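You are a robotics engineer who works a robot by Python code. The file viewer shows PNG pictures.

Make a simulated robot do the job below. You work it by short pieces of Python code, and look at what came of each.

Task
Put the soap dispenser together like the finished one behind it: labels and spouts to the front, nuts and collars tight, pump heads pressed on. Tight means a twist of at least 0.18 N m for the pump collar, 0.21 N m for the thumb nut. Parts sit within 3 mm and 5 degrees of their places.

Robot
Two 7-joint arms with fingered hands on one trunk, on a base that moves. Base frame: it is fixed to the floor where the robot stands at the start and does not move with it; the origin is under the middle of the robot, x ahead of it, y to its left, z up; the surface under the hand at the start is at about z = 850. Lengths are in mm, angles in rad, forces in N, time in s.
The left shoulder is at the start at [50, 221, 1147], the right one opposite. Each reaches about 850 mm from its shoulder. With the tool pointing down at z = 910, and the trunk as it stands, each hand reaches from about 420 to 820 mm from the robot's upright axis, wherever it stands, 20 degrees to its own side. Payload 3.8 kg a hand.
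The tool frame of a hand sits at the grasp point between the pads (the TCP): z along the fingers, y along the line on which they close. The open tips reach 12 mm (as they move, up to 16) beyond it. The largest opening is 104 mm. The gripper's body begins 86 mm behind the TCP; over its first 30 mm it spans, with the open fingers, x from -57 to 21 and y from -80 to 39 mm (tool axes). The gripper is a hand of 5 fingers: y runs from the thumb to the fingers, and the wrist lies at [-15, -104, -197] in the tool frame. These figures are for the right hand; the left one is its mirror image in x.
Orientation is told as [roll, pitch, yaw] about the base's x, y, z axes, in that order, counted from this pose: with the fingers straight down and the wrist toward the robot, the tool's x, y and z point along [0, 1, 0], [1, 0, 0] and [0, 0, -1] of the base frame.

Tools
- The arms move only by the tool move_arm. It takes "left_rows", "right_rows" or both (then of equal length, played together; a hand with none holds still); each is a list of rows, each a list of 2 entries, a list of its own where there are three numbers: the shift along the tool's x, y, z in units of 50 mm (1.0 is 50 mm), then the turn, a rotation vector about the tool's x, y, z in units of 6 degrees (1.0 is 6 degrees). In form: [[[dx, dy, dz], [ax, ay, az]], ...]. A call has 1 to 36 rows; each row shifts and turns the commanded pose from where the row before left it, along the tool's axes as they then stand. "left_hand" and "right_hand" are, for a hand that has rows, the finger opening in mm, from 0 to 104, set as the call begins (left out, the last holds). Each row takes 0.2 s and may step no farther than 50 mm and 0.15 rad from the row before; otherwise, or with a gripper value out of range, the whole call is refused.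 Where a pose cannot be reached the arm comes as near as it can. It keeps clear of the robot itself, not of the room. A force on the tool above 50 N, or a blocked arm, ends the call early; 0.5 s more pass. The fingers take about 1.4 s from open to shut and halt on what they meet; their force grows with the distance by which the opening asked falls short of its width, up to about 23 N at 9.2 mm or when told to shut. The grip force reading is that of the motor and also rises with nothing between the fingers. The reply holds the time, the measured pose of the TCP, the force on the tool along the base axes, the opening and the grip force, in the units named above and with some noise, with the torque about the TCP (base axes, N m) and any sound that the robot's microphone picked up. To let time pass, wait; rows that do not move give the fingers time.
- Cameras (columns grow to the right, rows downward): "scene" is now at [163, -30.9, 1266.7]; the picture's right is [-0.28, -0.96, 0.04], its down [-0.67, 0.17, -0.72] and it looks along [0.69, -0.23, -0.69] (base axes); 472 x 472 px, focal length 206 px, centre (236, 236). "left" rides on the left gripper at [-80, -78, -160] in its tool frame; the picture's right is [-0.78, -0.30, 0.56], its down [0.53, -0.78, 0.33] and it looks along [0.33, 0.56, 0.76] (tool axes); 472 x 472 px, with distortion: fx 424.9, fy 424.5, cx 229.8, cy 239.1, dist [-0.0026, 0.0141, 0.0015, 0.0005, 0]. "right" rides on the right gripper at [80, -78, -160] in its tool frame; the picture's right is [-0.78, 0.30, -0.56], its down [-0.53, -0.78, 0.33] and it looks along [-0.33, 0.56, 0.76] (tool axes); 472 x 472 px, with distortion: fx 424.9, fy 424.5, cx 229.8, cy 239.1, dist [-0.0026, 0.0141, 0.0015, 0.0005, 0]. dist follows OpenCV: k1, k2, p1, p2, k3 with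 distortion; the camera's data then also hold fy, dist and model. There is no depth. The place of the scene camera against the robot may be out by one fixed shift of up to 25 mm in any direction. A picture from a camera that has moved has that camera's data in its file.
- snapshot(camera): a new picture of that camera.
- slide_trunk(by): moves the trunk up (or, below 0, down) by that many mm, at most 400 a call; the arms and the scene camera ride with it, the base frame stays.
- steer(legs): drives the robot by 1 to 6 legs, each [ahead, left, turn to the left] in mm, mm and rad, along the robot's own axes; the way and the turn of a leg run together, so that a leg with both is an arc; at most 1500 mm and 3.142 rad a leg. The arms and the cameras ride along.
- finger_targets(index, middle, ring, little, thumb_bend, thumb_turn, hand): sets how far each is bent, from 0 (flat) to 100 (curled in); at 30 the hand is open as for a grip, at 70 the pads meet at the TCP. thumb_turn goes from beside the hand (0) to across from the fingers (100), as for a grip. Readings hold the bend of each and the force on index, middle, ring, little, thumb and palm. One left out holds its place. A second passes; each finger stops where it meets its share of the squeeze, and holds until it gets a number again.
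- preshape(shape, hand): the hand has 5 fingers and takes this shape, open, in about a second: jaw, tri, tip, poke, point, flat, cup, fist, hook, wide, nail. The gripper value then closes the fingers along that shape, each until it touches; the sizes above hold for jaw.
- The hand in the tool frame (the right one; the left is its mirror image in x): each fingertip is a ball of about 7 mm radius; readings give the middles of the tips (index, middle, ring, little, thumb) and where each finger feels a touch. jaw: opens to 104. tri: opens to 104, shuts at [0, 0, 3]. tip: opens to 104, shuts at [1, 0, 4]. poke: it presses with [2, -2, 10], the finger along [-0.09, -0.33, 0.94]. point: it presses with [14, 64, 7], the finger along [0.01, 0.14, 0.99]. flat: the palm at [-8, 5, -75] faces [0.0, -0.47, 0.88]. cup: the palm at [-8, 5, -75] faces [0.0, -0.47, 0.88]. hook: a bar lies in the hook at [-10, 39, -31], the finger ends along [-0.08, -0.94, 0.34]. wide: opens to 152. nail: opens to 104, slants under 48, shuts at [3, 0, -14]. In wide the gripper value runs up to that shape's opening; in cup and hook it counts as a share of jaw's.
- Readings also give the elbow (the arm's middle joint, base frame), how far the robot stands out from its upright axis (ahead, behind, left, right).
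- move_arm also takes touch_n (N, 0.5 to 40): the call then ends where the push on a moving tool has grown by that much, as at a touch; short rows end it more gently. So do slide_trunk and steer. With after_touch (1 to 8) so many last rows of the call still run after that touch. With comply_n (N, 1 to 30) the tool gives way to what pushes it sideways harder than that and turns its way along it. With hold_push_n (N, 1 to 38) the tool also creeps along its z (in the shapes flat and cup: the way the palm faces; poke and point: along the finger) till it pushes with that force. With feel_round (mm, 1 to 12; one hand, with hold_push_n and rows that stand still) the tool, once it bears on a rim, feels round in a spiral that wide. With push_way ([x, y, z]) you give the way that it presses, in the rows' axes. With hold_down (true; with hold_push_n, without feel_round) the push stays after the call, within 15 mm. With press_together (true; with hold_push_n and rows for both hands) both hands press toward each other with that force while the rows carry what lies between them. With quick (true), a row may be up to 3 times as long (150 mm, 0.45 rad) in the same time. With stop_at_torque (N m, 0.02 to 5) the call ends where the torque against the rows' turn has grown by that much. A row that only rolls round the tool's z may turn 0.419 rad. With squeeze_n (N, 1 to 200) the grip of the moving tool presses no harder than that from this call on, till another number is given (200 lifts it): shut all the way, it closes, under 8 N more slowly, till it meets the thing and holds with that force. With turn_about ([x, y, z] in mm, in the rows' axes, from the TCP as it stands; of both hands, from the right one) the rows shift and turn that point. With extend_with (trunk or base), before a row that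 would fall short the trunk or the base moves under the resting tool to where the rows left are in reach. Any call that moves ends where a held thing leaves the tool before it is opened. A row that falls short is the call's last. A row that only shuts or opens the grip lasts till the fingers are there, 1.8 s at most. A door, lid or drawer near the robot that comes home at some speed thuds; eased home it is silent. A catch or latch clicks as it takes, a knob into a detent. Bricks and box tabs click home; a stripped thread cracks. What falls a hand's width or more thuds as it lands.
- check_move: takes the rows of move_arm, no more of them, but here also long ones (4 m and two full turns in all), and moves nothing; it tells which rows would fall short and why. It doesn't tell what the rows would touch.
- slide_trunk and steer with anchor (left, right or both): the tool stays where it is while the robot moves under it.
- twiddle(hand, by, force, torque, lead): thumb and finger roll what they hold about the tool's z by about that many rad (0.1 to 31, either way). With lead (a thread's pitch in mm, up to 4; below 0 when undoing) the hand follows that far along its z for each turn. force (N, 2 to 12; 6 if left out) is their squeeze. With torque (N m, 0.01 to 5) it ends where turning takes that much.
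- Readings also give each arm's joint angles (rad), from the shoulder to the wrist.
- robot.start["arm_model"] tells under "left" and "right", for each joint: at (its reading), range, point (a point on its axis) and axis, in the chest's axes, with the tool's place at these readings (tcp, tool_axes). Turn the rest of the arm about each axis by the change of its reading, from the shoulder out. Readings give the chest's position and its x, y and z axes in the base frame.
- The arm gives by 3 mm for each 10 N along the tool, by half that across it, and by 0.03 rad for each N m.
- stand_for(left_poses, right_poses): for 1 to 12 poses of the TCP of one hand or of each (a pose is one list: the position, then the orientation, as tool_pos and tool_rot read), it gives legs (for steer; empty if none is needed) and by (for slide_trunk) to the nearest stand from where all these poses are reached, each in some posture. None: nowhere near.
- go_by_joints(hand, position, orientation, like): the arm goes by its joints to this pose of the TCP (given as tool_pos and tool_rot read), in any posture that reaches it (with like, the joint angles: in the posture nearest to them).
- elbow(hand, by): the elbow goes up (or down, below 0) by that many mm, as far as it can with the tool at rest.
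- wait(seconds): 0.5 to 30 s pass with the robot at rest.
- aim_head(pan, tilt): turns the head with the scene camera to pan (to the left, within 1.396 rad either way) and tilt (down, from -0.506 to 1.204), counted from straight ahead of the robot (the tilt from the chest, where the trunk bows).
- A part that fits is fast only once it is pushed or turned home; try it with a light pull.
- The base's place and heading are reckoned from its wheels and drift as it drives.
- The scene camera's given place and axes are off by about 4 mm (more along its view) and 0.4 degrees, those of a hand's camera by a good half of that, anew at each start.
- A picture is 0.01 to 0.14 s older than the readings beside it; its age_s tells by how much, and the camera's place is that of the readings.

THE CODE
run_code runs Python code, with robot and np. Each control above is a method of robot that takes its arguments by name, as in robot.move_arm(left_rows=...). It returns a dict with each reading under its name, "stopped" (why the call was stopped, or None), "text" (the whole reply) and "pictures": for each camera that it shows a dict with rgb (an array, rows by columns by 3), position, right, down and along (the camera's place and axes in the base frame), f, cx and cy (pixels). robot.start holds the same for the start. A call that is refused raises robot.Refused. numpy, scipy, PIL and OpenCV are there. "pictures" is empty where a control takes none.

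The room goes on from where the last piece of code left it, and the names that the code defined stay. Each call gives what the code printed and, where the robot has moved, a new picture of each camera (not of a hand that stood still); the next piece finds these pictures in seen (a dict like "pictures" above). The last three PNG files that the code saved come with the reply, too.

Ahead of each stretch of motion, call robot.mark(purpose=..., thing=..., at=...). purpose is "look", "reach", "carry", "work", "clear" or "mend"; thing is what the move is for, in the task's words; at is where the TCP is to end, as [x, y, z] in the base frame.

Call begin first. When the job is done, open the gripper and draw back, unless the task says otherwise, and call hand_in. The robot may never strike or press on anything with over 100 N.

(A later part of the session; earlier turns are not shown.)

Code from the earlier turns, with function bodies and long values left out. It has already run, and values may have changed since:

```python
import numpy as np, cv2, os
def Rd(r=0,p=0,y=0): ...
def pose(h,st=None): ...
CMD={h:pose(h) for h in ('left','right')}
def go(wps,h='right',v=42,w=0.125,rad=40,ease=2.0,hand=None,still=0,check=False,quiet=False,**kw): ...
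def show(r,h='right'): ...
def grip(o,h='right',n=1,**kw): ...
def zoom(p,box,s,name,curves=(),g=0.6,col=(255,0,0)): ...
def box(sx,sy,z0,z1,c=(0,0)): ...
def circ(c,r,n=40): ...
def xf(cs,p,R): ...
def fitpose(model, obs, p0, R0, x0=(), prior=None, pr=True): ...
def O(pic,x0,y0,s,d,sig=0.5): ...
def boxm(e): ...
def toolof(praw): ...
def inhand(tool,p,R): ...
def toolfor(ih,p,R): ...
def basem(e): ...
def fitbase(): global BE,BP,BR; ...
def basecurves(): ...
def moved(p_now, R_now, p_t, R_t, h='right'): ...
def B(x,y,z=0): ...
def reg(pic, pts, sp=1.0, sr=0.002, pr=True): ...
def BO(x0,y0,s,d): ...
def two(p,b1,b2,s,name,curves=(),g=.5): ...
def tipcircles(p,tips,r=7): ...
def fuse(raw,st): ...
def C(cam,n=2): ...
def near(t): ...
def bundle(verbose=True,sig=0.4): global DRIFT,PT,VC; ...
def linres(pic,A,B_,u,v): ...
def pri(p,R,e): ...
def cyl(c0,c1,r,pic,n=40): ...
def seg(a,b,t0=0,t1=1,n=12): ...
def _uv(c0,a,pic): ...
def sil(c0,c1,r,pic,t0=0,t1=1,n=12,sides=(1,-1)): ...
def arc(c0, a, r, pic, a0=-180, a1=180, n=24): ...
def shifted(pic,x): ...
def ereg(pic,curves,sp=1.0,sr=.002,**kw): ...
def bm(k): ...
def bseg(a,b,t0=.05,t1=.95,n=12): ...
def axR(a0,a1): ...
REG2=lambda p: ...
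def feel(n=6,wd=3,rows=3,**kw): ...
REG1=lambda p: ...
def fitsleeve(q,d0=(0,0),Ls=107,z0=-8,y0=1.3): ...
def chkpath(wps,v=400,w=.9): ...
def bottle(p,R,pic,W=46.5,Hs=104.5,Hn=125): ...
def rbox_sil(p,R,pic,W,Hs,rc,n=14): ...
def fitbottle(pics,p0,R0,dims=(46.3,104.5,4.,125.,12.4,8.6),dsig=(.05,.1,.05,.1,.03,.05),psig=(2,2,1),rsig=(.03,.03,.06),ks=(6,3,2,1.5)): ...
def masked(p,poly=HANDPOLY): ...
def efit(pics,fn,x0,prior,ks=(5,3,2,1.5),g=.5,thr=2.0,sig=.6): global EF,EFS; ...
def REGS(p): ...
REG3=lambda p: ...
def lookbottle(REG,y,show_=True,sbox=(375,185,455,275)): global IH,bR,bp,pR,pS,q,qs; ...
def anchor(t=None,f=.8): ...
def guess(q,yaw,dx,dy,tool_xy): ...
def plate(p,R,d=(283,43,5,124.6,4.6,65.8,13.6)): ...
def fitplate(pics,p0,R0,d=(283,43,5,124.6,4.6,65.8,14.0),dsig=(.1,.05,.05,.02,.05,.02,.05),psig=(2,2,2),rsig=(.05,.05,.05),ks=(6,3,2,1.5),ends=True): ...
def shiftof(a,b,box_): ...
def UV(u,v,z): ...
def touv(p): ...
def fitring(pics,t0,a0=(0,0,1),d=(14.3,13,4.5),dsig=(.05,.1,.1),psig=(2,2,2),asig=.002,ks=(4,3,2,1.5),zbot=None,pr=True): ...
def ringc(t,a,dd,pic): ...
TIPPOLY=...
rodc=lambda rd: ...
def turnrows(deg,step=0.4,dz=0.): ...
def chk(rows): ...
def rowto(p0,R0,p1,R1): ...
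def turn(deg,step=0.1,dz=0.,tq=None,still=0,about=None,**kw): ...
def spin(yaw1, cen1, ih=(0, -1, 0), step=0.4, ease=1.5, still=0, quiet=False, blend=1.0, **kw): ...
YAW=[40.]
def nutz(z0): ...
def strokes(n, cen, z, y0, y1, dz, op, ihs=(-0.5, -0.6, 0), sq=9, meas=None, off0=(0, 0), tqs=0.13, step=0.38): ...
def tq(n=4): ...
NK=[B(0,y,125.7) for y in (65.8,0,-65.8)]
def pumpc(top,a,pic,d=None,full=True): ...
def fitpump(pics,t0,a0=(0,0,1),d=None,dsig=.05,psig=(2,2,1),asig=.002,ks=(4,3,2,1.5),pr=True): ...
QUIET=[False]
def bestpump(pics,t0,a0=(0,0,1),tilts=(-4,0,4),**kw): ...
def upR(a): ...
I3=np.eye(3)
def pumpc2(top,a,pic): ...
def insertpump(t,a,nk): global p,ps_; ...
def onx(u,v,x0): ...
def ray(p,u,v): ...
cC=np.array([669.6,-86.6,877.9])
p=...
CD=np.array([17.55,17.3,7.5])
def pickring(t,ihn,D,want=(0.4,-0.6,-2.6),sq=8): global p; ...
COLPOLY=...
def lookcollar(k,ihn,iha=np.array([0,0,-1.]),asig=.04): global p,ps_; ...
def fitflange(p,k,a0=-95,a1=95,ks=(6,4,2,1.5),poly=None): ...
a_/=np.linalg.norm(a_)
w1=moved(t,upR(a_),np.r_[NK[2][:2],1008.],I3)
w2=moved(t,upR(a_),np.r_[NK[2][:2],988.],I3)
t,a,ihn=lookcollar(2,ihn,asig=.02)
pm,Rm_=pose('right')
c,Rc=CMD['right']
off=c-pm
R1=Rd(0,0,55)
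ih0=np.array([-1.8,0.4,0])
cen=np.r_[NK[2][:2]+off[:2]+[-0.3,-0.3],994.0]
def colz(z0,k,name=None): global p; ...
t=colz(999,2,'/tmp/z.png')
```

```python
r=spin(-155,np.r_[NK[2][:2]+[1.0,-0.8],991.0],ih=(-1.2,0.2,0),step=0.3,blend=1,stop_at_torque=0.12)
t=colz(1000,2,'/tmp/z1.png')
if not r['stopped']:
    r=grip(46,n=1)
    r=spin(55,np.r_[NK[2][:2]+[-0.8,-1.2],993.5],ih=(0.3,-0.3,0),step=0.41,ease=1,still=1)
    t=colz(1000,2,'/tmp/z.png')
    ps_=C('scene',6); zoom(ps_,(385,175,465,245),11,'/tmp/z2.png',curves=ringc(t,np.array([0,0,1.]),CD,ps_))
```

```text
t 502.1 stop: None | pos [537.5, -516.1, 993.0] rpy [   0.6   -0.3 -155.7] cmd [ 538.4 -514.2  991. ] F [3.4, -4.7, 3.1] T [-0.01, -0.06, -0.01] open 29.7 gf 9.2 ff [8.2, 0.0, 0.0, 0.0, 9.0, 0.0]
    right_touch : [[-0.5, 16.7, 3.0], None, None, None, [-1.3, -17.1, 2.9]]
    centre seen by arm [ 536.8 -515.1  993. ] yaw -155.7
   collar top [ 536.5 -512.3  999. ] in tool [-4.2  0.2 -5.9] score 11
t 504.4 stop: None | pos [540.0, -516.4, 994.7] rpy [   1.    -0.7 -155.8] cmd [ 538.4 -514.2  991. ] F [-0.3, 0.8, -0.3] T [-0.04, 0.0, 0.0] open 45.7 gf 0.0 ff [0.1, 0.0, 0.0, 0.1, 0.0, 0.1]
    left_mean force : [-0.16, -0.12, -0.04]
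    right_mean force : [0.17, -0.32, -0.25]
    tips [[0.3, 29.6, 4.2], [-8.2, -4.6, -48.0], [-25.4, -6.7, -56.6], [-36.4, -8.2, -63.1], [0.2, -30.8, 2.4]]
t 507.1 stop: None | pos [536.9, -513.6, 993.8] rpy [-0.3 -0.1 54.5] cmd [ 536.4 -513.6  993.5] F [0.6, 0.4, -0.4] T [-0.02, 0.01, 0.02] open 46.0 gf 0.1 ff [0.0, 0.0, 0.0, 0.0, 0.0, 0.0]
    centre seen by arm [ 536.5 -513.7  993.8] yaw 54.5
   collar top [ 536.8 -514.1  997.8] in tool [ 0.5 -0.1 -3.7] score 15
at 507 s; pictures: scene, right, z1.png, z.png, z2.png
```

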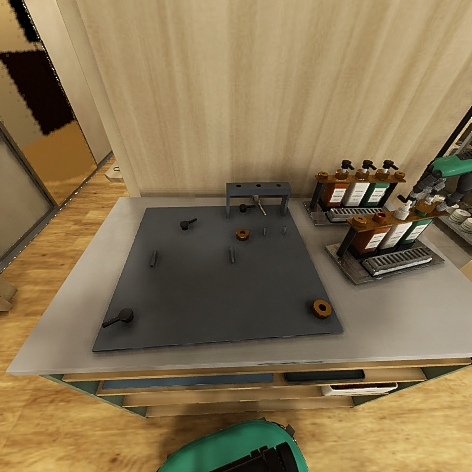

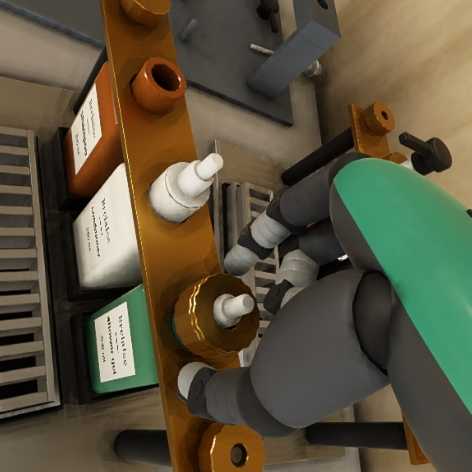

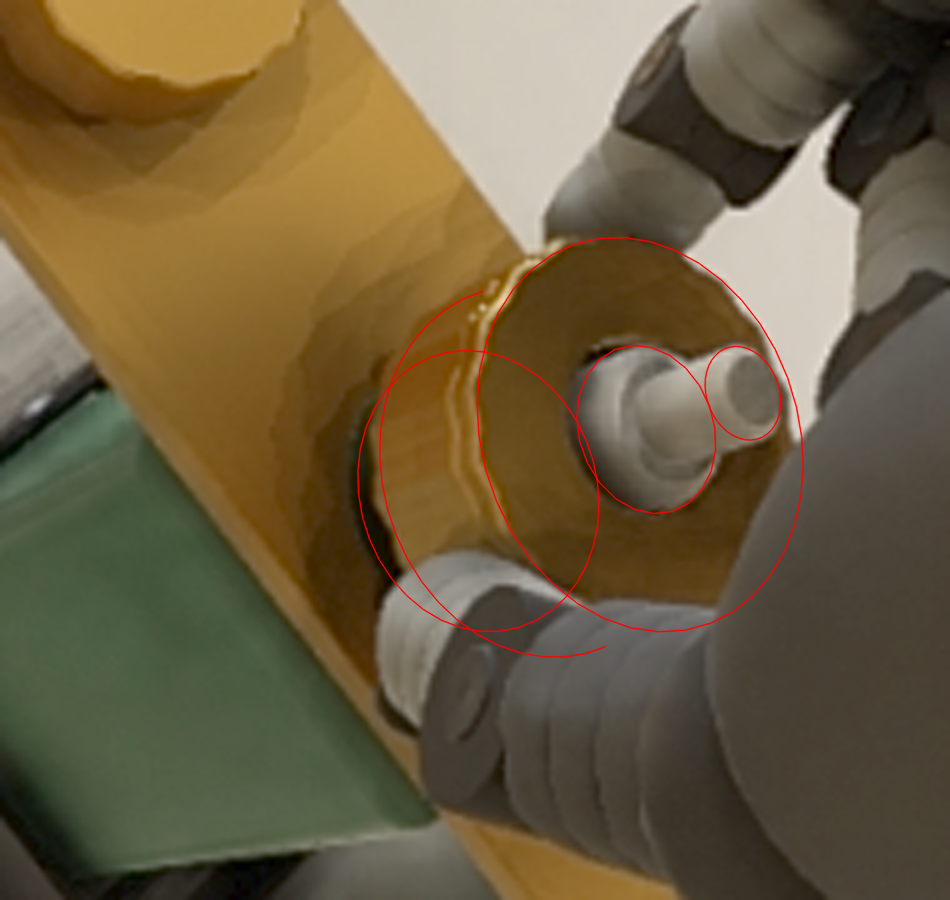

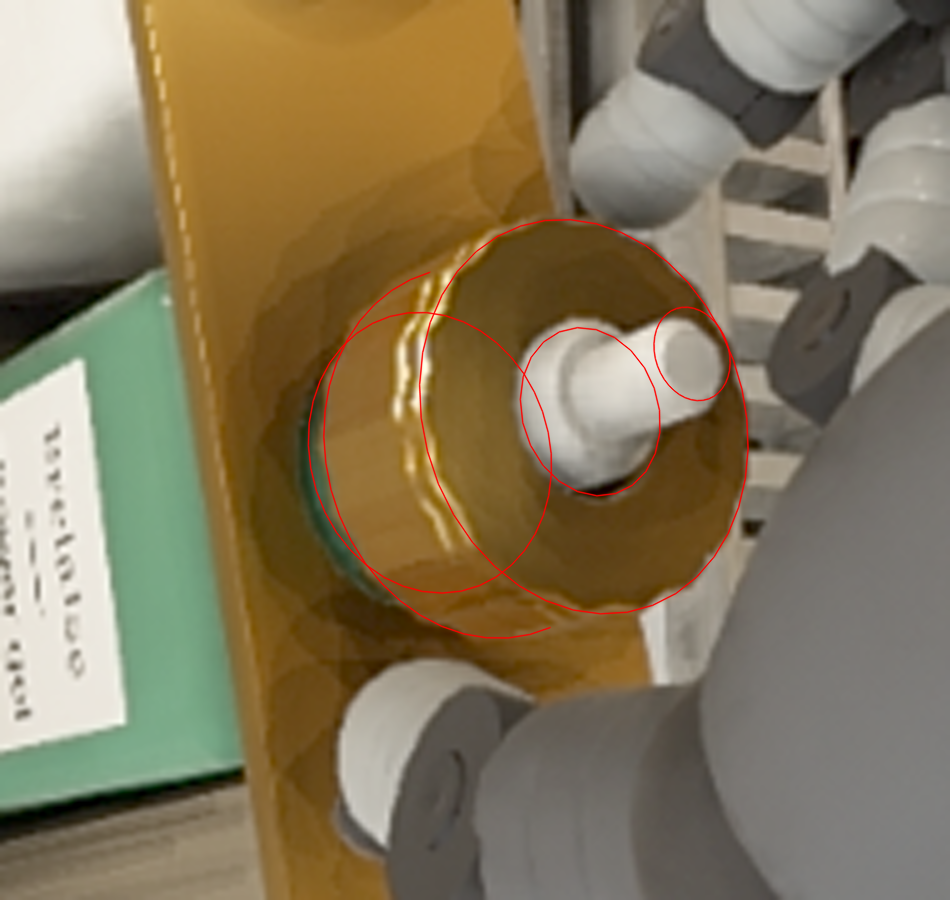

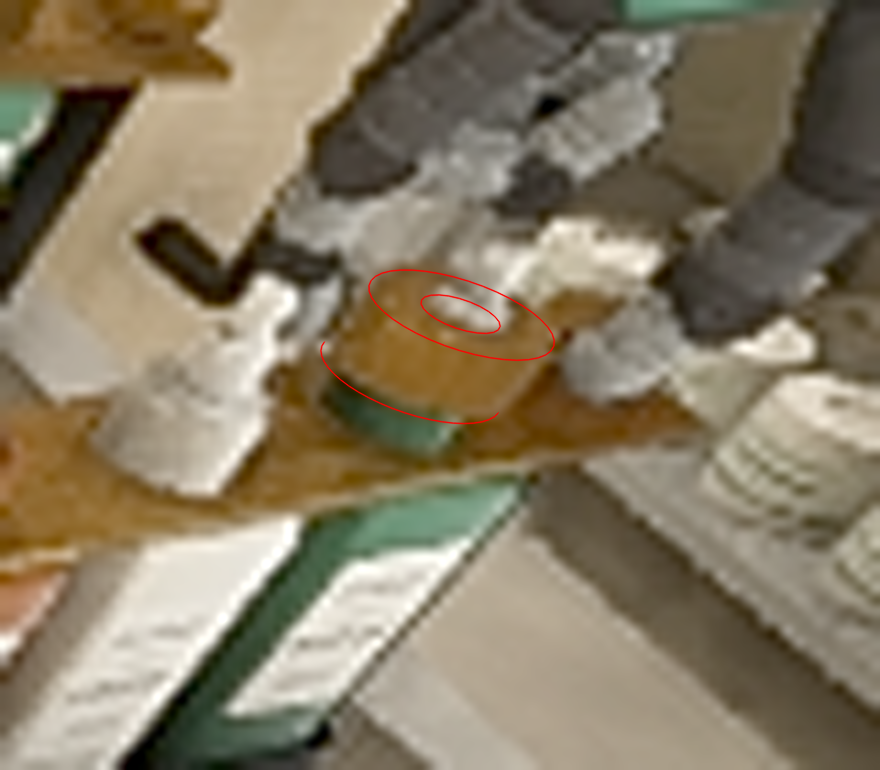

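```python
def collarstrokes(k,n,ztop,y0,y1,c0,c1,pitch=3.1,sq=9,tqs=0.10):
    # open hand stands at yaw y0 round the collar whose top is at ztop; c0,c1: commanded centres at y0 and y1
    ih_=(0.3,-0.3,0)
    for i in range(n):
        r=grip(0,n=1,squeeze_n=sq)
        dz=pitch*(y0-y1)/360; z=CMD['right'][0][2]-dz
        r=spin(y1,np.r_[c1,z],ih=ih_,step=0.36,blend=1,stop_at_torque=tqs)
        if r['stopped']: return r,ztop-dz
        ztop-=dz
        r=grip(46,n=1)
        r=spin(y0,np.r_[c0,ztop-3.6],ih=ih_,step=0.41,ease=1,quiet=True)
        t=colz(ztop,k); ztop=0.5*(ztop+t[2])
        e=inhand(p['tool'],t,np.eye(3))[0]
        if abs(e[0]-0.3)>2.2: print('off centre'); return r,ztop
    return r,ztop
r,zt=collarstrokes(2,4,997.8,55,-140,NK[2][:2]+[-0.8,-1.2],NK[2][:2]+[-0.2,0.6]); print(zt)
t=colz(zt,2,'/tmp/z.png')
```

```text
t 508.6 stop: None | pos [537.1, -513.5, 993.3] rpy [-0.2  0.  54.5] cmd [ 536.4 -513.6  993.5] F [0.1, 0.0, -0.2] T [0.0, -0.01, -0.01] open 30.8 gf 8.6 ff [7.9, 0.0, 0.1, 0.0, 7.8, 0.0]
    left_mean force : [-0.36, -0.12, 0.05]
    right_mean force : [0.2, -0.27, -0.03]
    right_touch : [[1.5, 17.9, 3.4], None, None, None, [-0.9, -16.7, 2.8]]
    tips [[0.7, 21.7, 4.5], [-8.8, -4.1, -53.4], [-25.2, -7.4, -61.1], [-36.0, -6.9, -65.8], [0.6, -23.6, 3.3]]
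t 511.5 stop: None | pos [538.1, -511.0, 991.9] rpy [   0.2   -0.1 -140.3] cmd [ 536.1 -511.8  991.8] F [0.6, -1.5, 2.7] T [-0.01, -0.01, 0.02] open 30.3 gf 9.1 ff [9.0, 0.1, 0.0, 0.0, 8.3, 0.0]
    right_touch : [[-0.1, 17.3, 4.8], None, None, None, [1.4, -15.8, 3.0]]
    centre seen by arm [ 538.5 -511.   991.9] yaw -140.3
t 513.0 stop: None | pos [536.6, -510.0, 992.2] rpy [  -0.1    0.2 -140.3] cmd [ 536.1 -511.8  991.8] F [0.9, -0.9, -0.7] T [-0.02, -0.01, 0.04] open 46.0 gf 0.1 ff [0.0, 0.0, 0.0, 0.0, 0.0, 0.0]
    left_mean force : [-0.05, 0.02, 0.16]
    right_mean force : [0.05, -0.73, -0.14]
    tips [[-0.2, 30.2, 3.8], [-8.2, -3.9, -47.8], [-25.1, -6.9, -55.8], [-36.0, -8.4, -63.7], [1.0, -29.6, 2.5]]
   collar top [ 537.3 -514.1  996.7] in tool [ 0.6 -1.2 -4.4] score 19
t 516.8 stop: None | pos [538.5, -513.1, 991.7] rpy [ 0.  -0.1 54.8] cmd [ 536.4 -513.6  992.5] F [-0.6, -0.3, 0.5] T [0.03, 0.0, 0.02] open 31.3 gf 9.6 ff [8.1, 0.0, 0.0, 0.1, 7.7, 0.0]
    left_mean force : [0.11, 0.17, 0.14]
    right_mean force : [0.3, 0.27, 0.19]
    right_touch : [[-0.4, 17.6, 4.5], None, None, None, [0.9, -19.0, 2.6]]
    tips [[0.0, 21.0, 3.7], [-9.2, -3.6, -51.1], [-25.1, -6.8, -58.4], [-35.4, -7.8, -64.2], [0.3, -25.1, 3.0]]
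t 519.5 stop: None | pos [536.5, -511.7, 991.5] rpy [   0.1    0.1 -140.6] cmd [ 536.1 -511.8  990.8] F [-1.8, -0.6, 0.2] T [-0.04, 0.05, 0.02] open 28.7 gf 8.9 ff [9.4, 0.0, 0.0, 0.0, 7.2, 0.0]
    right_touch : [[-1.2, 17.5, 4.1], None, None, None, [0.9, -17.7, 3.1]]
    centre seen by arm [ 536.9 -511.7  991.5] yaw -140.6
t 521.0 stop: None | pos [537.9, -510.5, 990.8] rpy [  -0.1    0.1 -140.6] cmd [ 536.1 -511.8  990.8] F [0.2, -0.6, 0.6] T [-0.01, 0.0, 0.01] open 45.7 gf 0.0 ff [0.1, 0.0, 0.1, 0.0, 0.0, 0.0]
    left_mean force : [-0.02, -0.2, 0.03]
    right_mean force : [-0.46, -0.54, 0.18]
    tips [[1.3, 29.8, 4.2], [-9.1, -3.7, -47.8], [-24.2, -7.4, -55.0], [-36.3, -8.1, -61.8], [-0.9, -31.4, 2.8]]
   collar top [ 536.6 -513.2  995.9] in tool [ 0.7 -1.5 -4.8] score 15
t 525.0 stop: None | pos [538.2, -512.4, 989.9] rpy [-0.1 -0.2 54.5] cmd [ 536.4 -513.6  991.1] F [-0.3, -0.1, 0.5] T [0.01, 0.05, -0.01] open 29.9 gf 9.2 ff [7.8, 0.0, 0.1, 0.0, 7.9, 0.1]
    left_mean force : [0.02, 0.17, 0.01]
    right_mean force : [-0.08, -0.25, 0.04]
    right_touch : [[1.0, 17.7, 3.3], None, None, None, [0.0, -18.2, 2.8]]
    tips [[1.3, 20.9, 4.1], [-8.4, -4.3, -53.0], [-24.5, -6.9, -61.4], [-36.0, -7.1, -66.4], [-0.1, -23.7, 2.7]]
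t 528.4 stop: None | pos [536.6, -512.1, 989.6] rpy [   0.2    0.2 -140.4] cmd [ 536.1 -511.8  989.4] F [1.3, -2.2, 0.3] T [0.0, -0.01, 0.01] open 29.4 gf 8.7 ff [9.6, 0.0, 0.0, 0.0, 7.8, 0.0]
    right_touch : [[-0.3, 18.0, 4.2], None, None, None, [0.8, -16.7, 3.2]]
    centre seen by arm [ 537.  -512.1  989.6] yaw -140.4
t 530.0 stop: None | pos [537.2, -511.6, 991.3] rpy [   0.1    0.2 -140.4] cmd [ 536.1 -511.8  989.4] F [0.0, -0.4, -0.1] T [0.03, 0.0, -0.03] open 45.4 gf 0.1 ff [0.1, 0.0, 0.0, 0.0, 0.0, 0.0]
    left_mean force : [0.13, -0.12, -0.2]
    right_mean force : [-0.32, -0.47, 0.11]
    tips [[-0.6, 30.1, 3.7], [-8.6, -4.4, -46.9], [-25.2, -6.1, -55.6], [-37.1, -8.5, -62.8], [0.0, -31.4, 2.6]]
   collar top [ 537.  -513.2  994.9] in tool [ 0.7  0.2 -3.4] score 20
t 534.2 stop: None | pos [537.9, -513.8, 990.9] rpy [-0.1 -0.2 54.7] cmd [ 536.4 -513.6  990. ] F [0.1, -0.5, -0.2] T [0.01, 0.0, 0.02] open 29.4 gf 9.2 ff [8.2, 0.0, 0.0, 0.1, 8.1, 0.0]
    left_mean force : [0.15, 0.04, 0.09]
    right_mean force : [-0.01, -0.02, 0.14]
    right_touch : [[2.2, 16.9, 4.6], None, None, None, [-0.9, -18.7, 3.6]]
    tips [[1.2, 21.1, 3.1], [-8.1, -3.8, -53.5], [-24.5, -7.0, -61.6], [-35.7, -8.4, -67.1], [-0.1, -24.1, 2.8]]
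t 537.6 stop: None | pos [537.0, -513.2, 986.8] rpy [   0.1   -0.2 -140.3] cmd [ 536.1 -511.8  988.3] F [-1.9, -1.5, 1.2] T [-0.02, 0.05, -0.01] open 28.4 gf 8.8 ff [10.0, 0.1, 0.0, 0.0, 8.0, 0.0]
    right_touch : [[0.1, 17.0, 3.7], None, None, None, [1.9, -18.2, 3.6]]
    centre seen by arm [ 537.4 -513.2  986.8] yaw -140.3
t 539.1 stop: None | pos [537.2, -511.5, 988.0] rpy [  -0.1    0.  -140.1] cmd [ 536.1 -511.8  988.3] F [0.7, 0.4, 0.7] T [-0.03, 0.02, 0.02] open 45.4 gf 0.0 ff [0.1, 0.1, 0.1, 0.0, 0.0, 0.0]
    left_mean force : [-0.03, 0.18, -0.02]
    right_mean force : [-0.11, -0.83, 0.2]
    tips [[-0.4, 29.9, 3.7], [-7.4, -3.8, -47.9], [-24.7, -6.2, -56.8], [-36.3, -8.7, -63.6], [-0.8, -30.6, 2.7]]
   collar top [ 536.1 -514.6  992. ] in tool [ 0.  -1.1 -3.2] score 16
992.2896883929368
   collar top [ 536.5 -514.4  991.3] in tool [-0.2 -0.7 -2.5] score 16
at 542 s; pictures: scene, right, z.png
```

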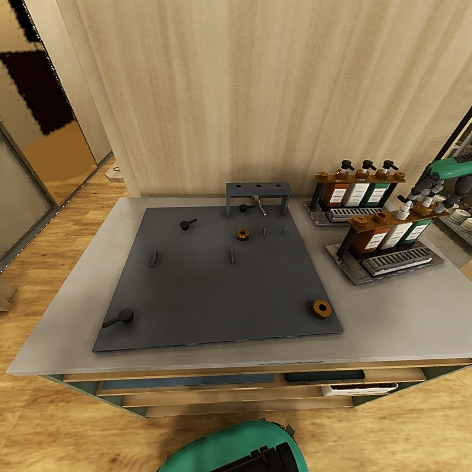

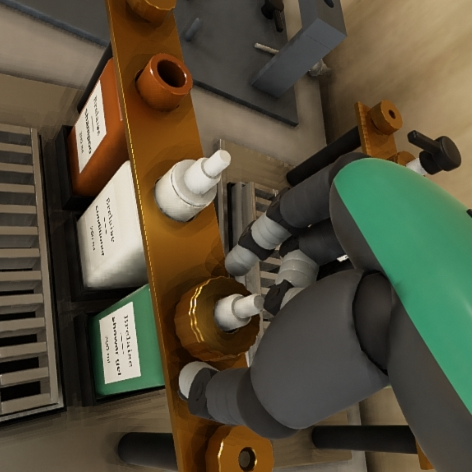

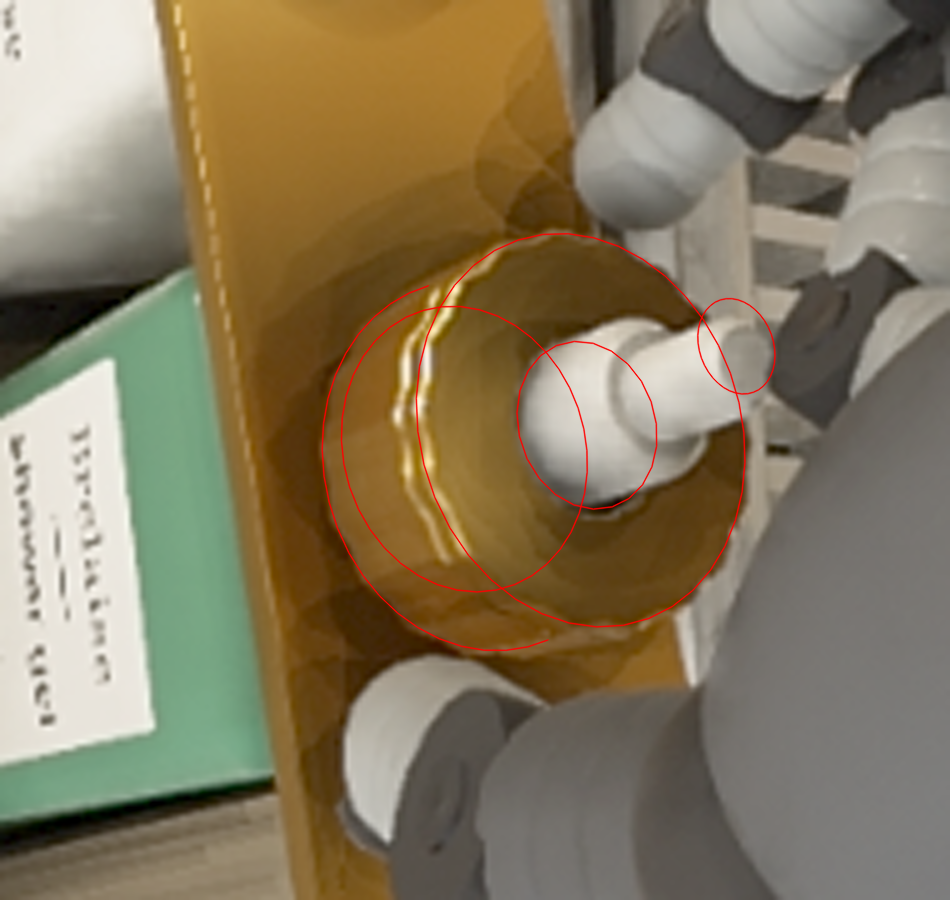

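```python
r=grip(0,n=1,squeeze_n=16)
if min(r['right_finger forces'][0],r['right_finger forces'][4])<10: r=grip(0,n=1)
r=spin(-140,np.r_[NK[2][:2]+[-0.2,0.6],CMD['right'][0][2]-0.9],ih=(0.3,-0.3,0),step=0.17,blend=1,stop_at_torque=0.21)
if r['stopped']: m=tq(2)
t=colz(991,2,'/tmp/z.png')
```

```text
t 543.0 stop: None | pos [537.0, -513.5, 988.0] rpy [ 0.1  0.1 54.7] cmd [ 536.4 -513.6  989. ] F [0.2, -0.5, -0.7] T [0.02, 0.0, 0.0] open 30.3 gf 11.1 ff [13.6, 0.1, 0.0, 0.1, 14.2, 0.0]
    left_mean force : [-0.02, -0.02, 0.11]
    right_mean force : [-0.05, 0.35, -0.02]
    right_touch : [[-0.1, 16.1, 4.3], None, None, None, [0.1, -19.3, 3.0]]
    tips [[1.0, 20.0, 3.7], [-8.5, -3.9, -52.2], [-25.8, -6.8, -60.2], [-35.5, -6.7, -66.5], [-0.1, -23.4, 2.9]]
t 547.1 stop: stopped in row 17 (right hand): the torque grew by the amount asked; the commanded pose is now the measured one | pos [537.2, -513.3, 989.4] rpy [  0.1  -0.1 -89.3] cmd [ 537.2 -513.3  989.4] F [-1.3, -1.6, 0.6] T [-0.04, -0.02, 0.2] open 29.0 gf 16.0 ff [15.3, 0.0, 0.0, 0.1, 14.3, 0.1]
    right_touch : [[2.2, 15.8, 4.3], None, None, None, [-1.9, -17.8, 3.0]]
    centre seen by arm [ 537.5 -513.   989.4] yaw -89.3
   Tz [0.2, 0.32, 0.31] mean 0.277
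   collar top [ 537.  -512.5  990.9] in tool [-0.4 -0.5 -2.2] score 14
at 548 s; pictures: scene, right, z.png
```

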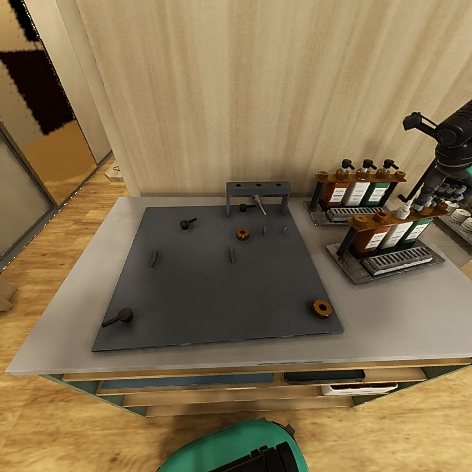

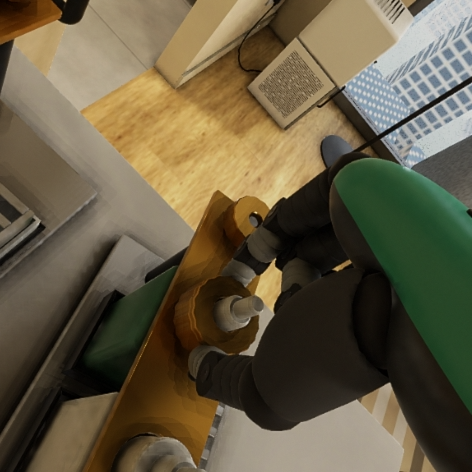

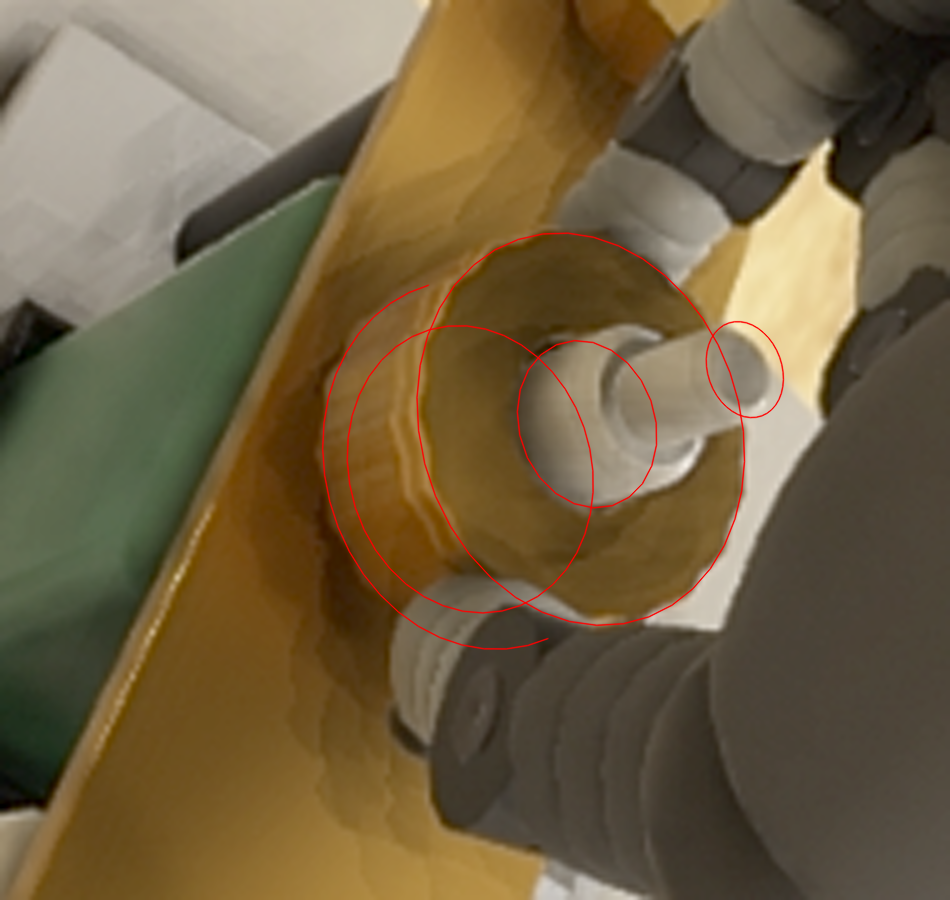

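```python
robot.mark(purpose='clear',thing='pump collar',at=[537,-513,1040])
r=grip(46,n=1)
c,Rc=CMD['right']
robot.mark(purpose='reach',thing='pump collar',at=[670,-87,874])
Rb=Rd(0,0,10)
wps=[(c+[0,0,52],Rc,16),(np.array([590,-260,1055.]),Rd(0,0,-25),70),(cC+[-12,-10,90],Rd(0,0,5),40),(cC+[-2,0,18],Rb)]
if go(wps,check=True):
    r=go(wps,hand=50,still=1)
    p=C('right',6); pcc=p
    t,a,dd=fitring([masked(p,TIPPOLY)],cC-[0,0,1.3],d=CD,psig=(3,3,.7),ks=(8,5,3,2,1.5))
    ihn=inhand(p['tool'],t,np.eye(3))[0]; print(ihn)
    zoom(p,(120,240,300,420),5,'/tmp/z.png',curves=ringc(t,a,dd,p))
    zoom(p,(0,0,472,472),2,'/tmp/z2.png')
```

```text
t 549.6 stop: None | pos [537.5, -512.5, 989.6] rpy [ -0.1  -0.1 -89.4] cmd [ 537.2 -513.3  989.4] F [-0.1, 0.1, 1.3] T [-0.01, -0.02, -0.04] open 45.7 gf 0.0 ff [0.0, 0.0, 0.1, 0.1, 0.0, 0.0]
    left_mean force : [-0.01, -0.17, -0.05]
    right_mean force : [0.38, -0.61, 0.03]
    tips [[0.0, 30.3, 4.1], [-9.1, -4.1, -47.9], [-24.8, -6.5, -57.4], [-37.8, -7.4, -64.6], [0.8, -31.4, 2.2]]
19 rows: every row is in reach
t 554.1 stop: None | pos [667.2, -86.0, 898.5] rpy [ 0.3 -0.1  9.8] cmd [667.6 -86.6 895.9] F [0.6, -0.3, 0.7] T [-0.01, -0.01, -0.03] open 49.7 gf 0.1 ff [0.0, 0.0, 0.0, 0.1, 0.0, 0.0]
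efit: 60/72 pts, median |res| 0.22 px, within .7px 87%
  ring top [670.0, -87.2, 877.3] axis deg [-0.0, 0.0] dims [17.58, 17.31, 7.53]
[-1.5  2.5 21. ]
at 554 s; pictures: scene, right, z.png, z2.png
```

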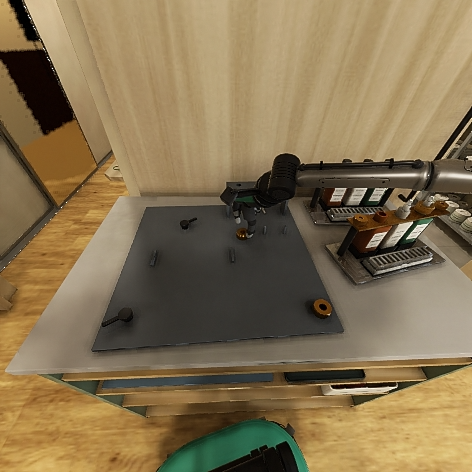

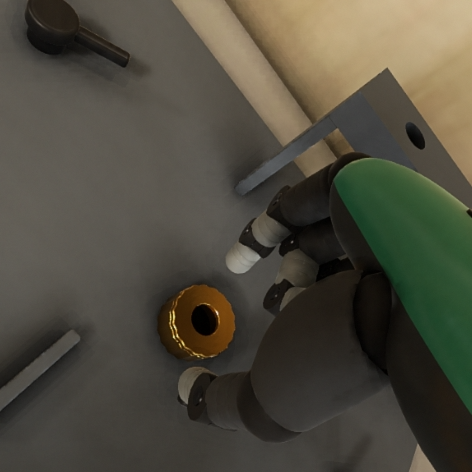

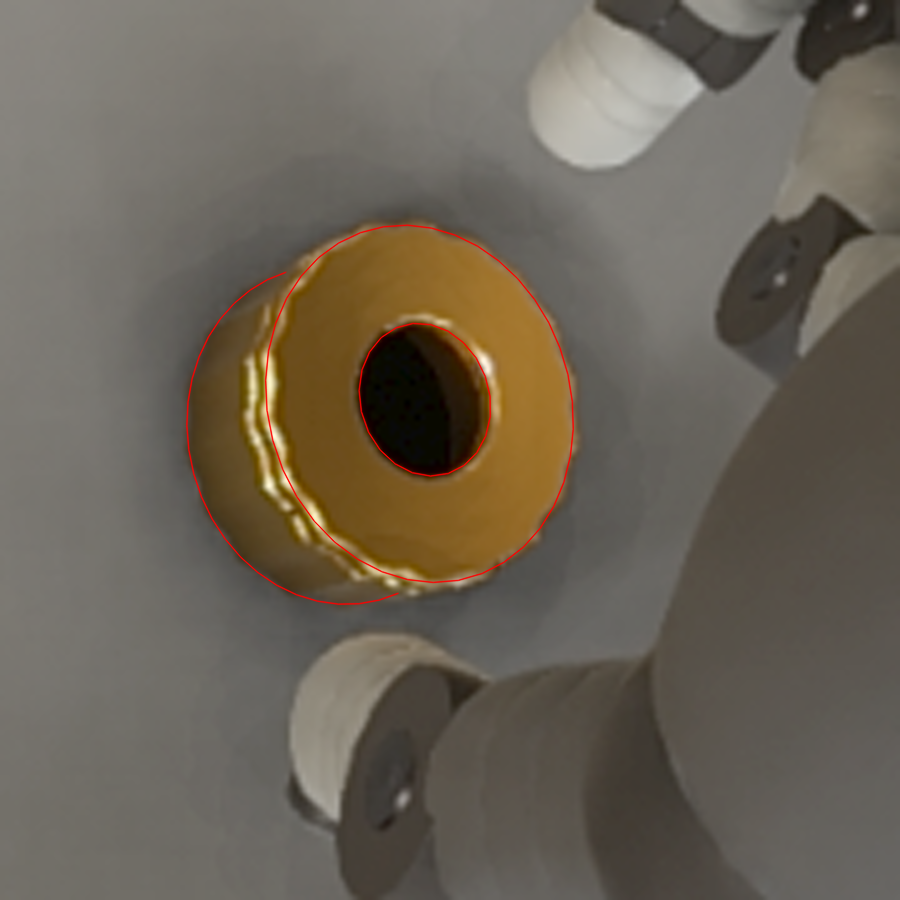

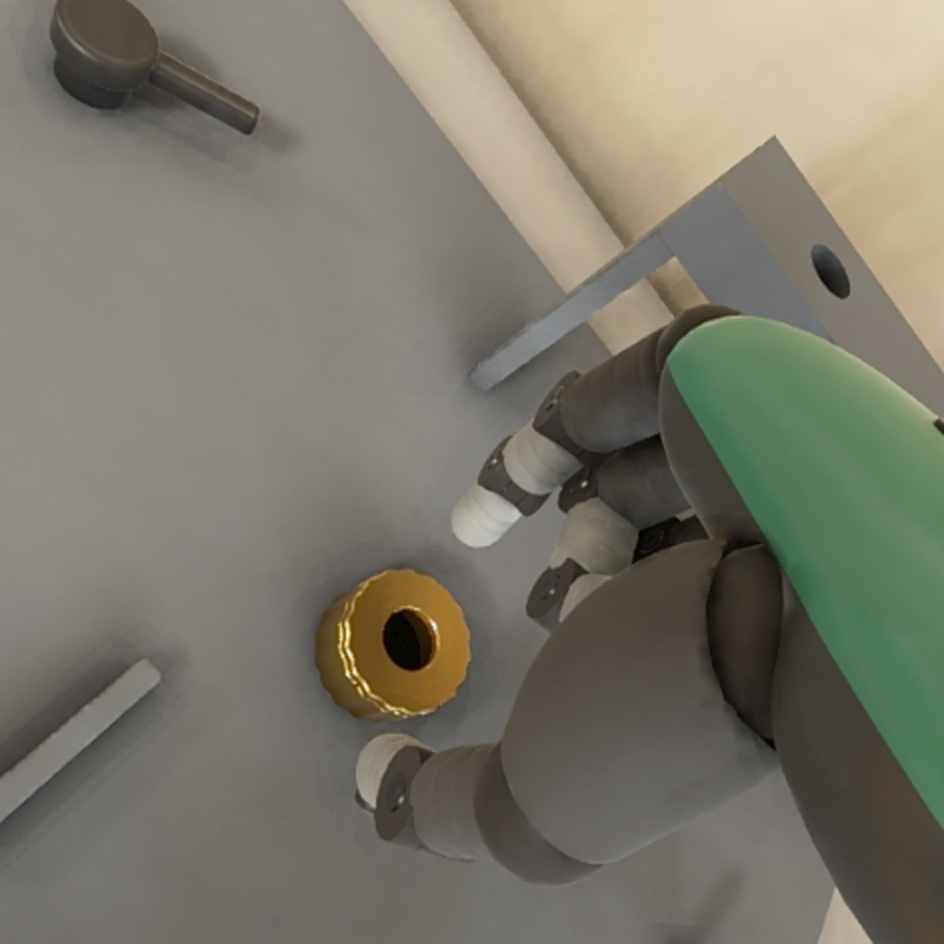

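```python
t,a,ihn=pickring(t,ihn,CD,want=(0.3,-0.3,-3.0),sq=9)
robot.mark(purpose='carry',thing='pump collar',at=[537,-446,996])
c,Rc=CMD['right']; Rn=Rd(0,0,95)
tg=NK[1]+[0,0,27+6+17.3]-Rn@ihn+[-1,0,0]
wps=[(c+[-8,-3,100],Rc,50),(np.array([580,-280,1058.]),Rd(0,0,55),60),(tg+[2,22,18],Rn,16),(tg,Rn)]
if go(wps,check=True):
    r=go(wps,still=2)
    t,a,ihn=lookcollar(1,ihn,asig=.02)
    fl=fitflange(p,1)
```

```text
t 555.4 stop: None | pos [671.3, -87.1, 872.0] rpy [ 0.3 -0.1  9.8] cmd [670.7 -87.9 871.9] F [0.5, 0.3, -0.6] T [-0.01, 0.03, -0.03] open 49.7 gf 0.1 ff [0.0, 0.0, 0.0, 0.0, 0.0, 0.0]
efit: 63/72 pts, median |res| 0.27 px, within .7px 76%
  ring top [669.2, -86.4, 876.5] axis deg [-0.0, -0.0] dims [17.52, 17.28, 7.5]
before shutting [ 1.  -1.8 -4.1]
t 556.9 stop: None | pos [668.7, -88.7, 872.8] rpy [ 0.3 -0.1  9.8] cmd [669.2 -88.2 873. ] F [0.1, -0.2, 0.7] T [0.01, -0.03, -0.03] open 26.2 gf 9.1 ff [8.8, 0.0, 0.0, 0.0, 8.8, 0.0]
    left_mean force : [0.14, -0.11, 0.01]
    right_mean force : [0.13, 0.22, 0.24]
    right_touch : [[0.8, 16.1, 4.3], None, None, None, [-1.1, -19.9, 2.2]]
efit: 48/72 pts, median |res| 0.25 px, within .7px 81%
  ring top [666.9, -87.5, 876.3] axis deg [-0.0, -0.0] dims [17.54, 17.3, 7.55]
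held [ 1.2 -2.  -3.3]
17 rows: every row is in reach
t 560.8 stop: None | pos [536.0, -443.1, 1032.2] rpy [ 0.1 -0.1 94.6] cmd [ 537.2 -444.6 1033.8] F [-0.6, 0.1, -0.6] T [-0.03, 0.04, 0.01] open 26.8 gf 8.4 ff [9.1, 0.1, 0.0, 0.0, 9.3, 0.0]
    left_mean force : [-0.09, 0.05, 0.3]
    right_mean force : [-0.27, 0.26, -0.6]
    right_touch : [[0.6, 15.3, 4.2], None, None, None, [0.3, -18.8, 2.8]]
efit: 48/72 pts, median |res| 0.42 px, within .7px 73%
  ring top [536.1, -447.1, 1035.6] axis deg [2.1, 0.1] dims [17.55, 17.31, 7.62]
  in tool [ 0.8 -2.5 -3.4] axis [-2. -0.] neck [ 537.1 -446.6  986.8]
efit: 22/26 pts, median |res| 0.25 px, within .7px 82%
  flange [ 536.  -446.5]
at 561 s; pictures: scene, right, z.png, z2.png
```

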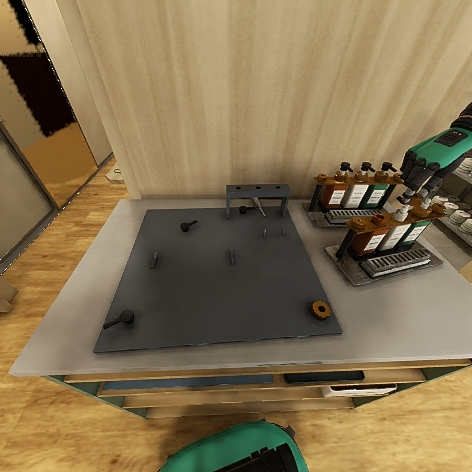

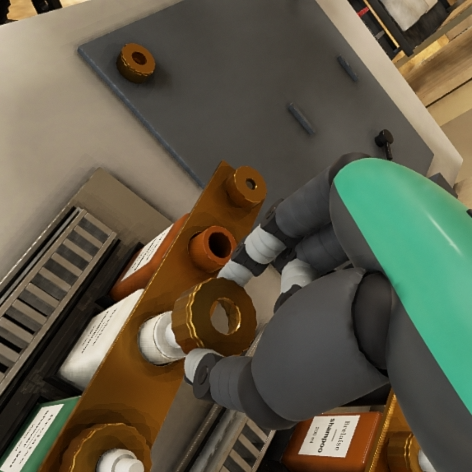

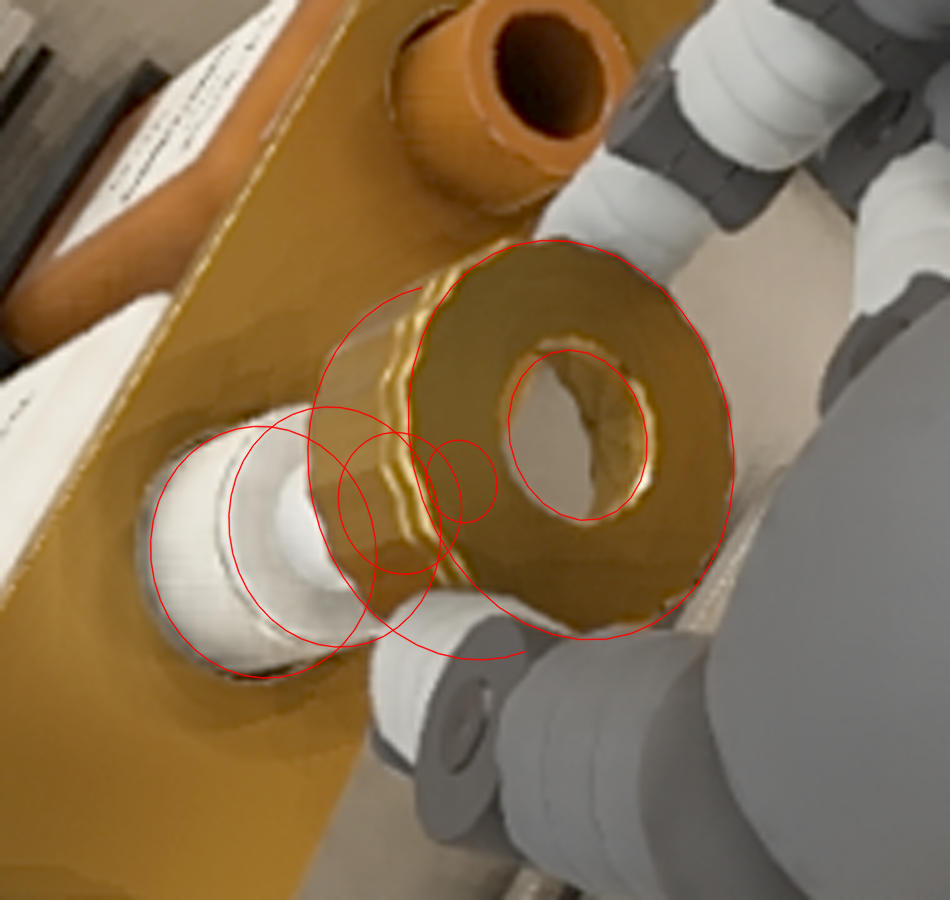

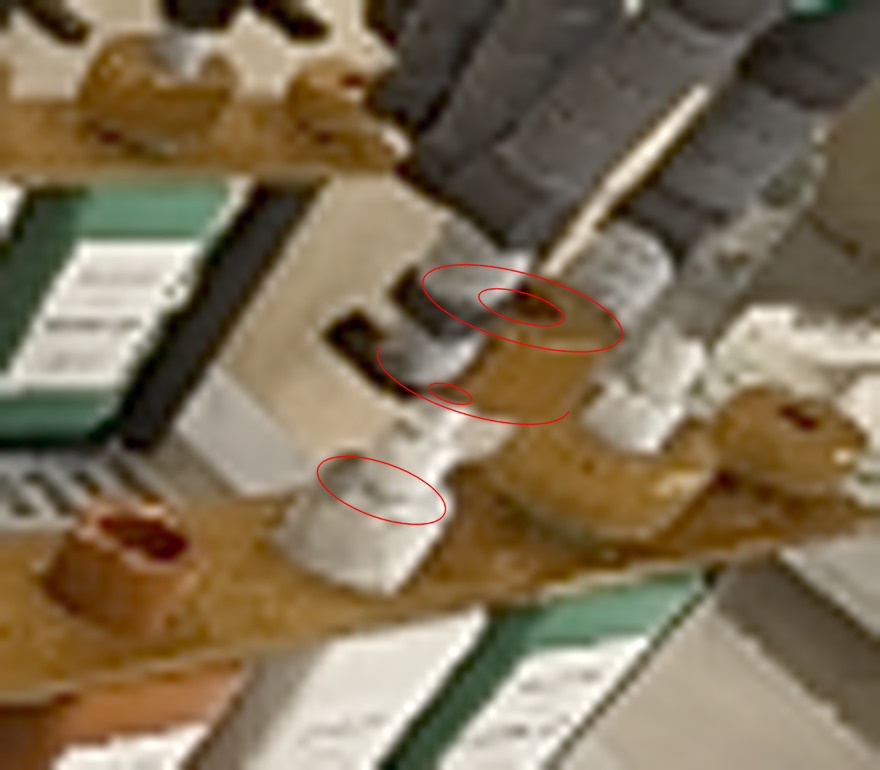

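```python
def fitstem(p,k,z=None):
    z=NK[k][2]+26.4 if z is None else z; best=None; QUIET[0]=True
    def fn(x):
        top=np.r_[x[:2],z]; return [(0,arc(top,[0,0,1],3.95,p,n=16))]+[(0,c_) for c_ in sil(top,top-[0,0,5],3.95,p,0,1,5)]
    for dx in (-1.5,0,1.5):
        for dy in (-1.5,0,1.5):
            x=efit([p],fn,NK[k][:2]+[dx,dy],lambda x:(x-NK[k][:2])/3,ks=(3,2,1.5))
            if best is None or ESC>best[0]: best=(ESC,x)
    QUIET[0]=False; print('  stem',best[1].round(1),'score %.0f'%best[0]); return np.r_[best[1],z]
e=np.r_[(fl-t)[:2]+[0.3,0],0]
c,Rc=CMD['right']
r=go([(c+e+[0,0,-5],Rc,3),(c+e+[0,0,1009.5-t[2]],Rc)],v=6,still=1)
t,a,ihn=lookcollar(1,ihn,asig=.02)
st=fitstem(p,1)
zoom(p,(170,260,290,380),7,'/tmp/z1.png',curves=ringc(t,a,CD,p)+[circ(st,3.95)])
```

```text
t 562.5 stop: None | pos [537.6, -444.3, 1007.5] rpy [ 0.1 -0.1 94.6] cmd [ 537.4 -444.  1007.7] F [-0.3, 0.5, -0.4] T [-0.01, 0.01, 0.01] open 26.7 gf 8.9 ff [8.7, 0.0, 0.0, 0.0, 8.7, 0.1]
    right_touch : [[0.0, 15.0, 3.6], None, None, None, [0.2, -18.6, 2.8]]
efit: 46/72 pts, median |res| 0.32 px, within .7px 83%
  ring top [536.8, -447.0, 1011.0] axis deg [2.3, -0.5] dims [17.53, 17.31, 7.53]
  in tool [ 0.9 -2.4 -3.3] axis [-2.2 -0.7] neck [ 537.1 -446.6  986.8]
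  stem [ 536.9 -447.3] score 18
at 563 s; pictures: scene, right, z.png, z2.png, z1.png
```

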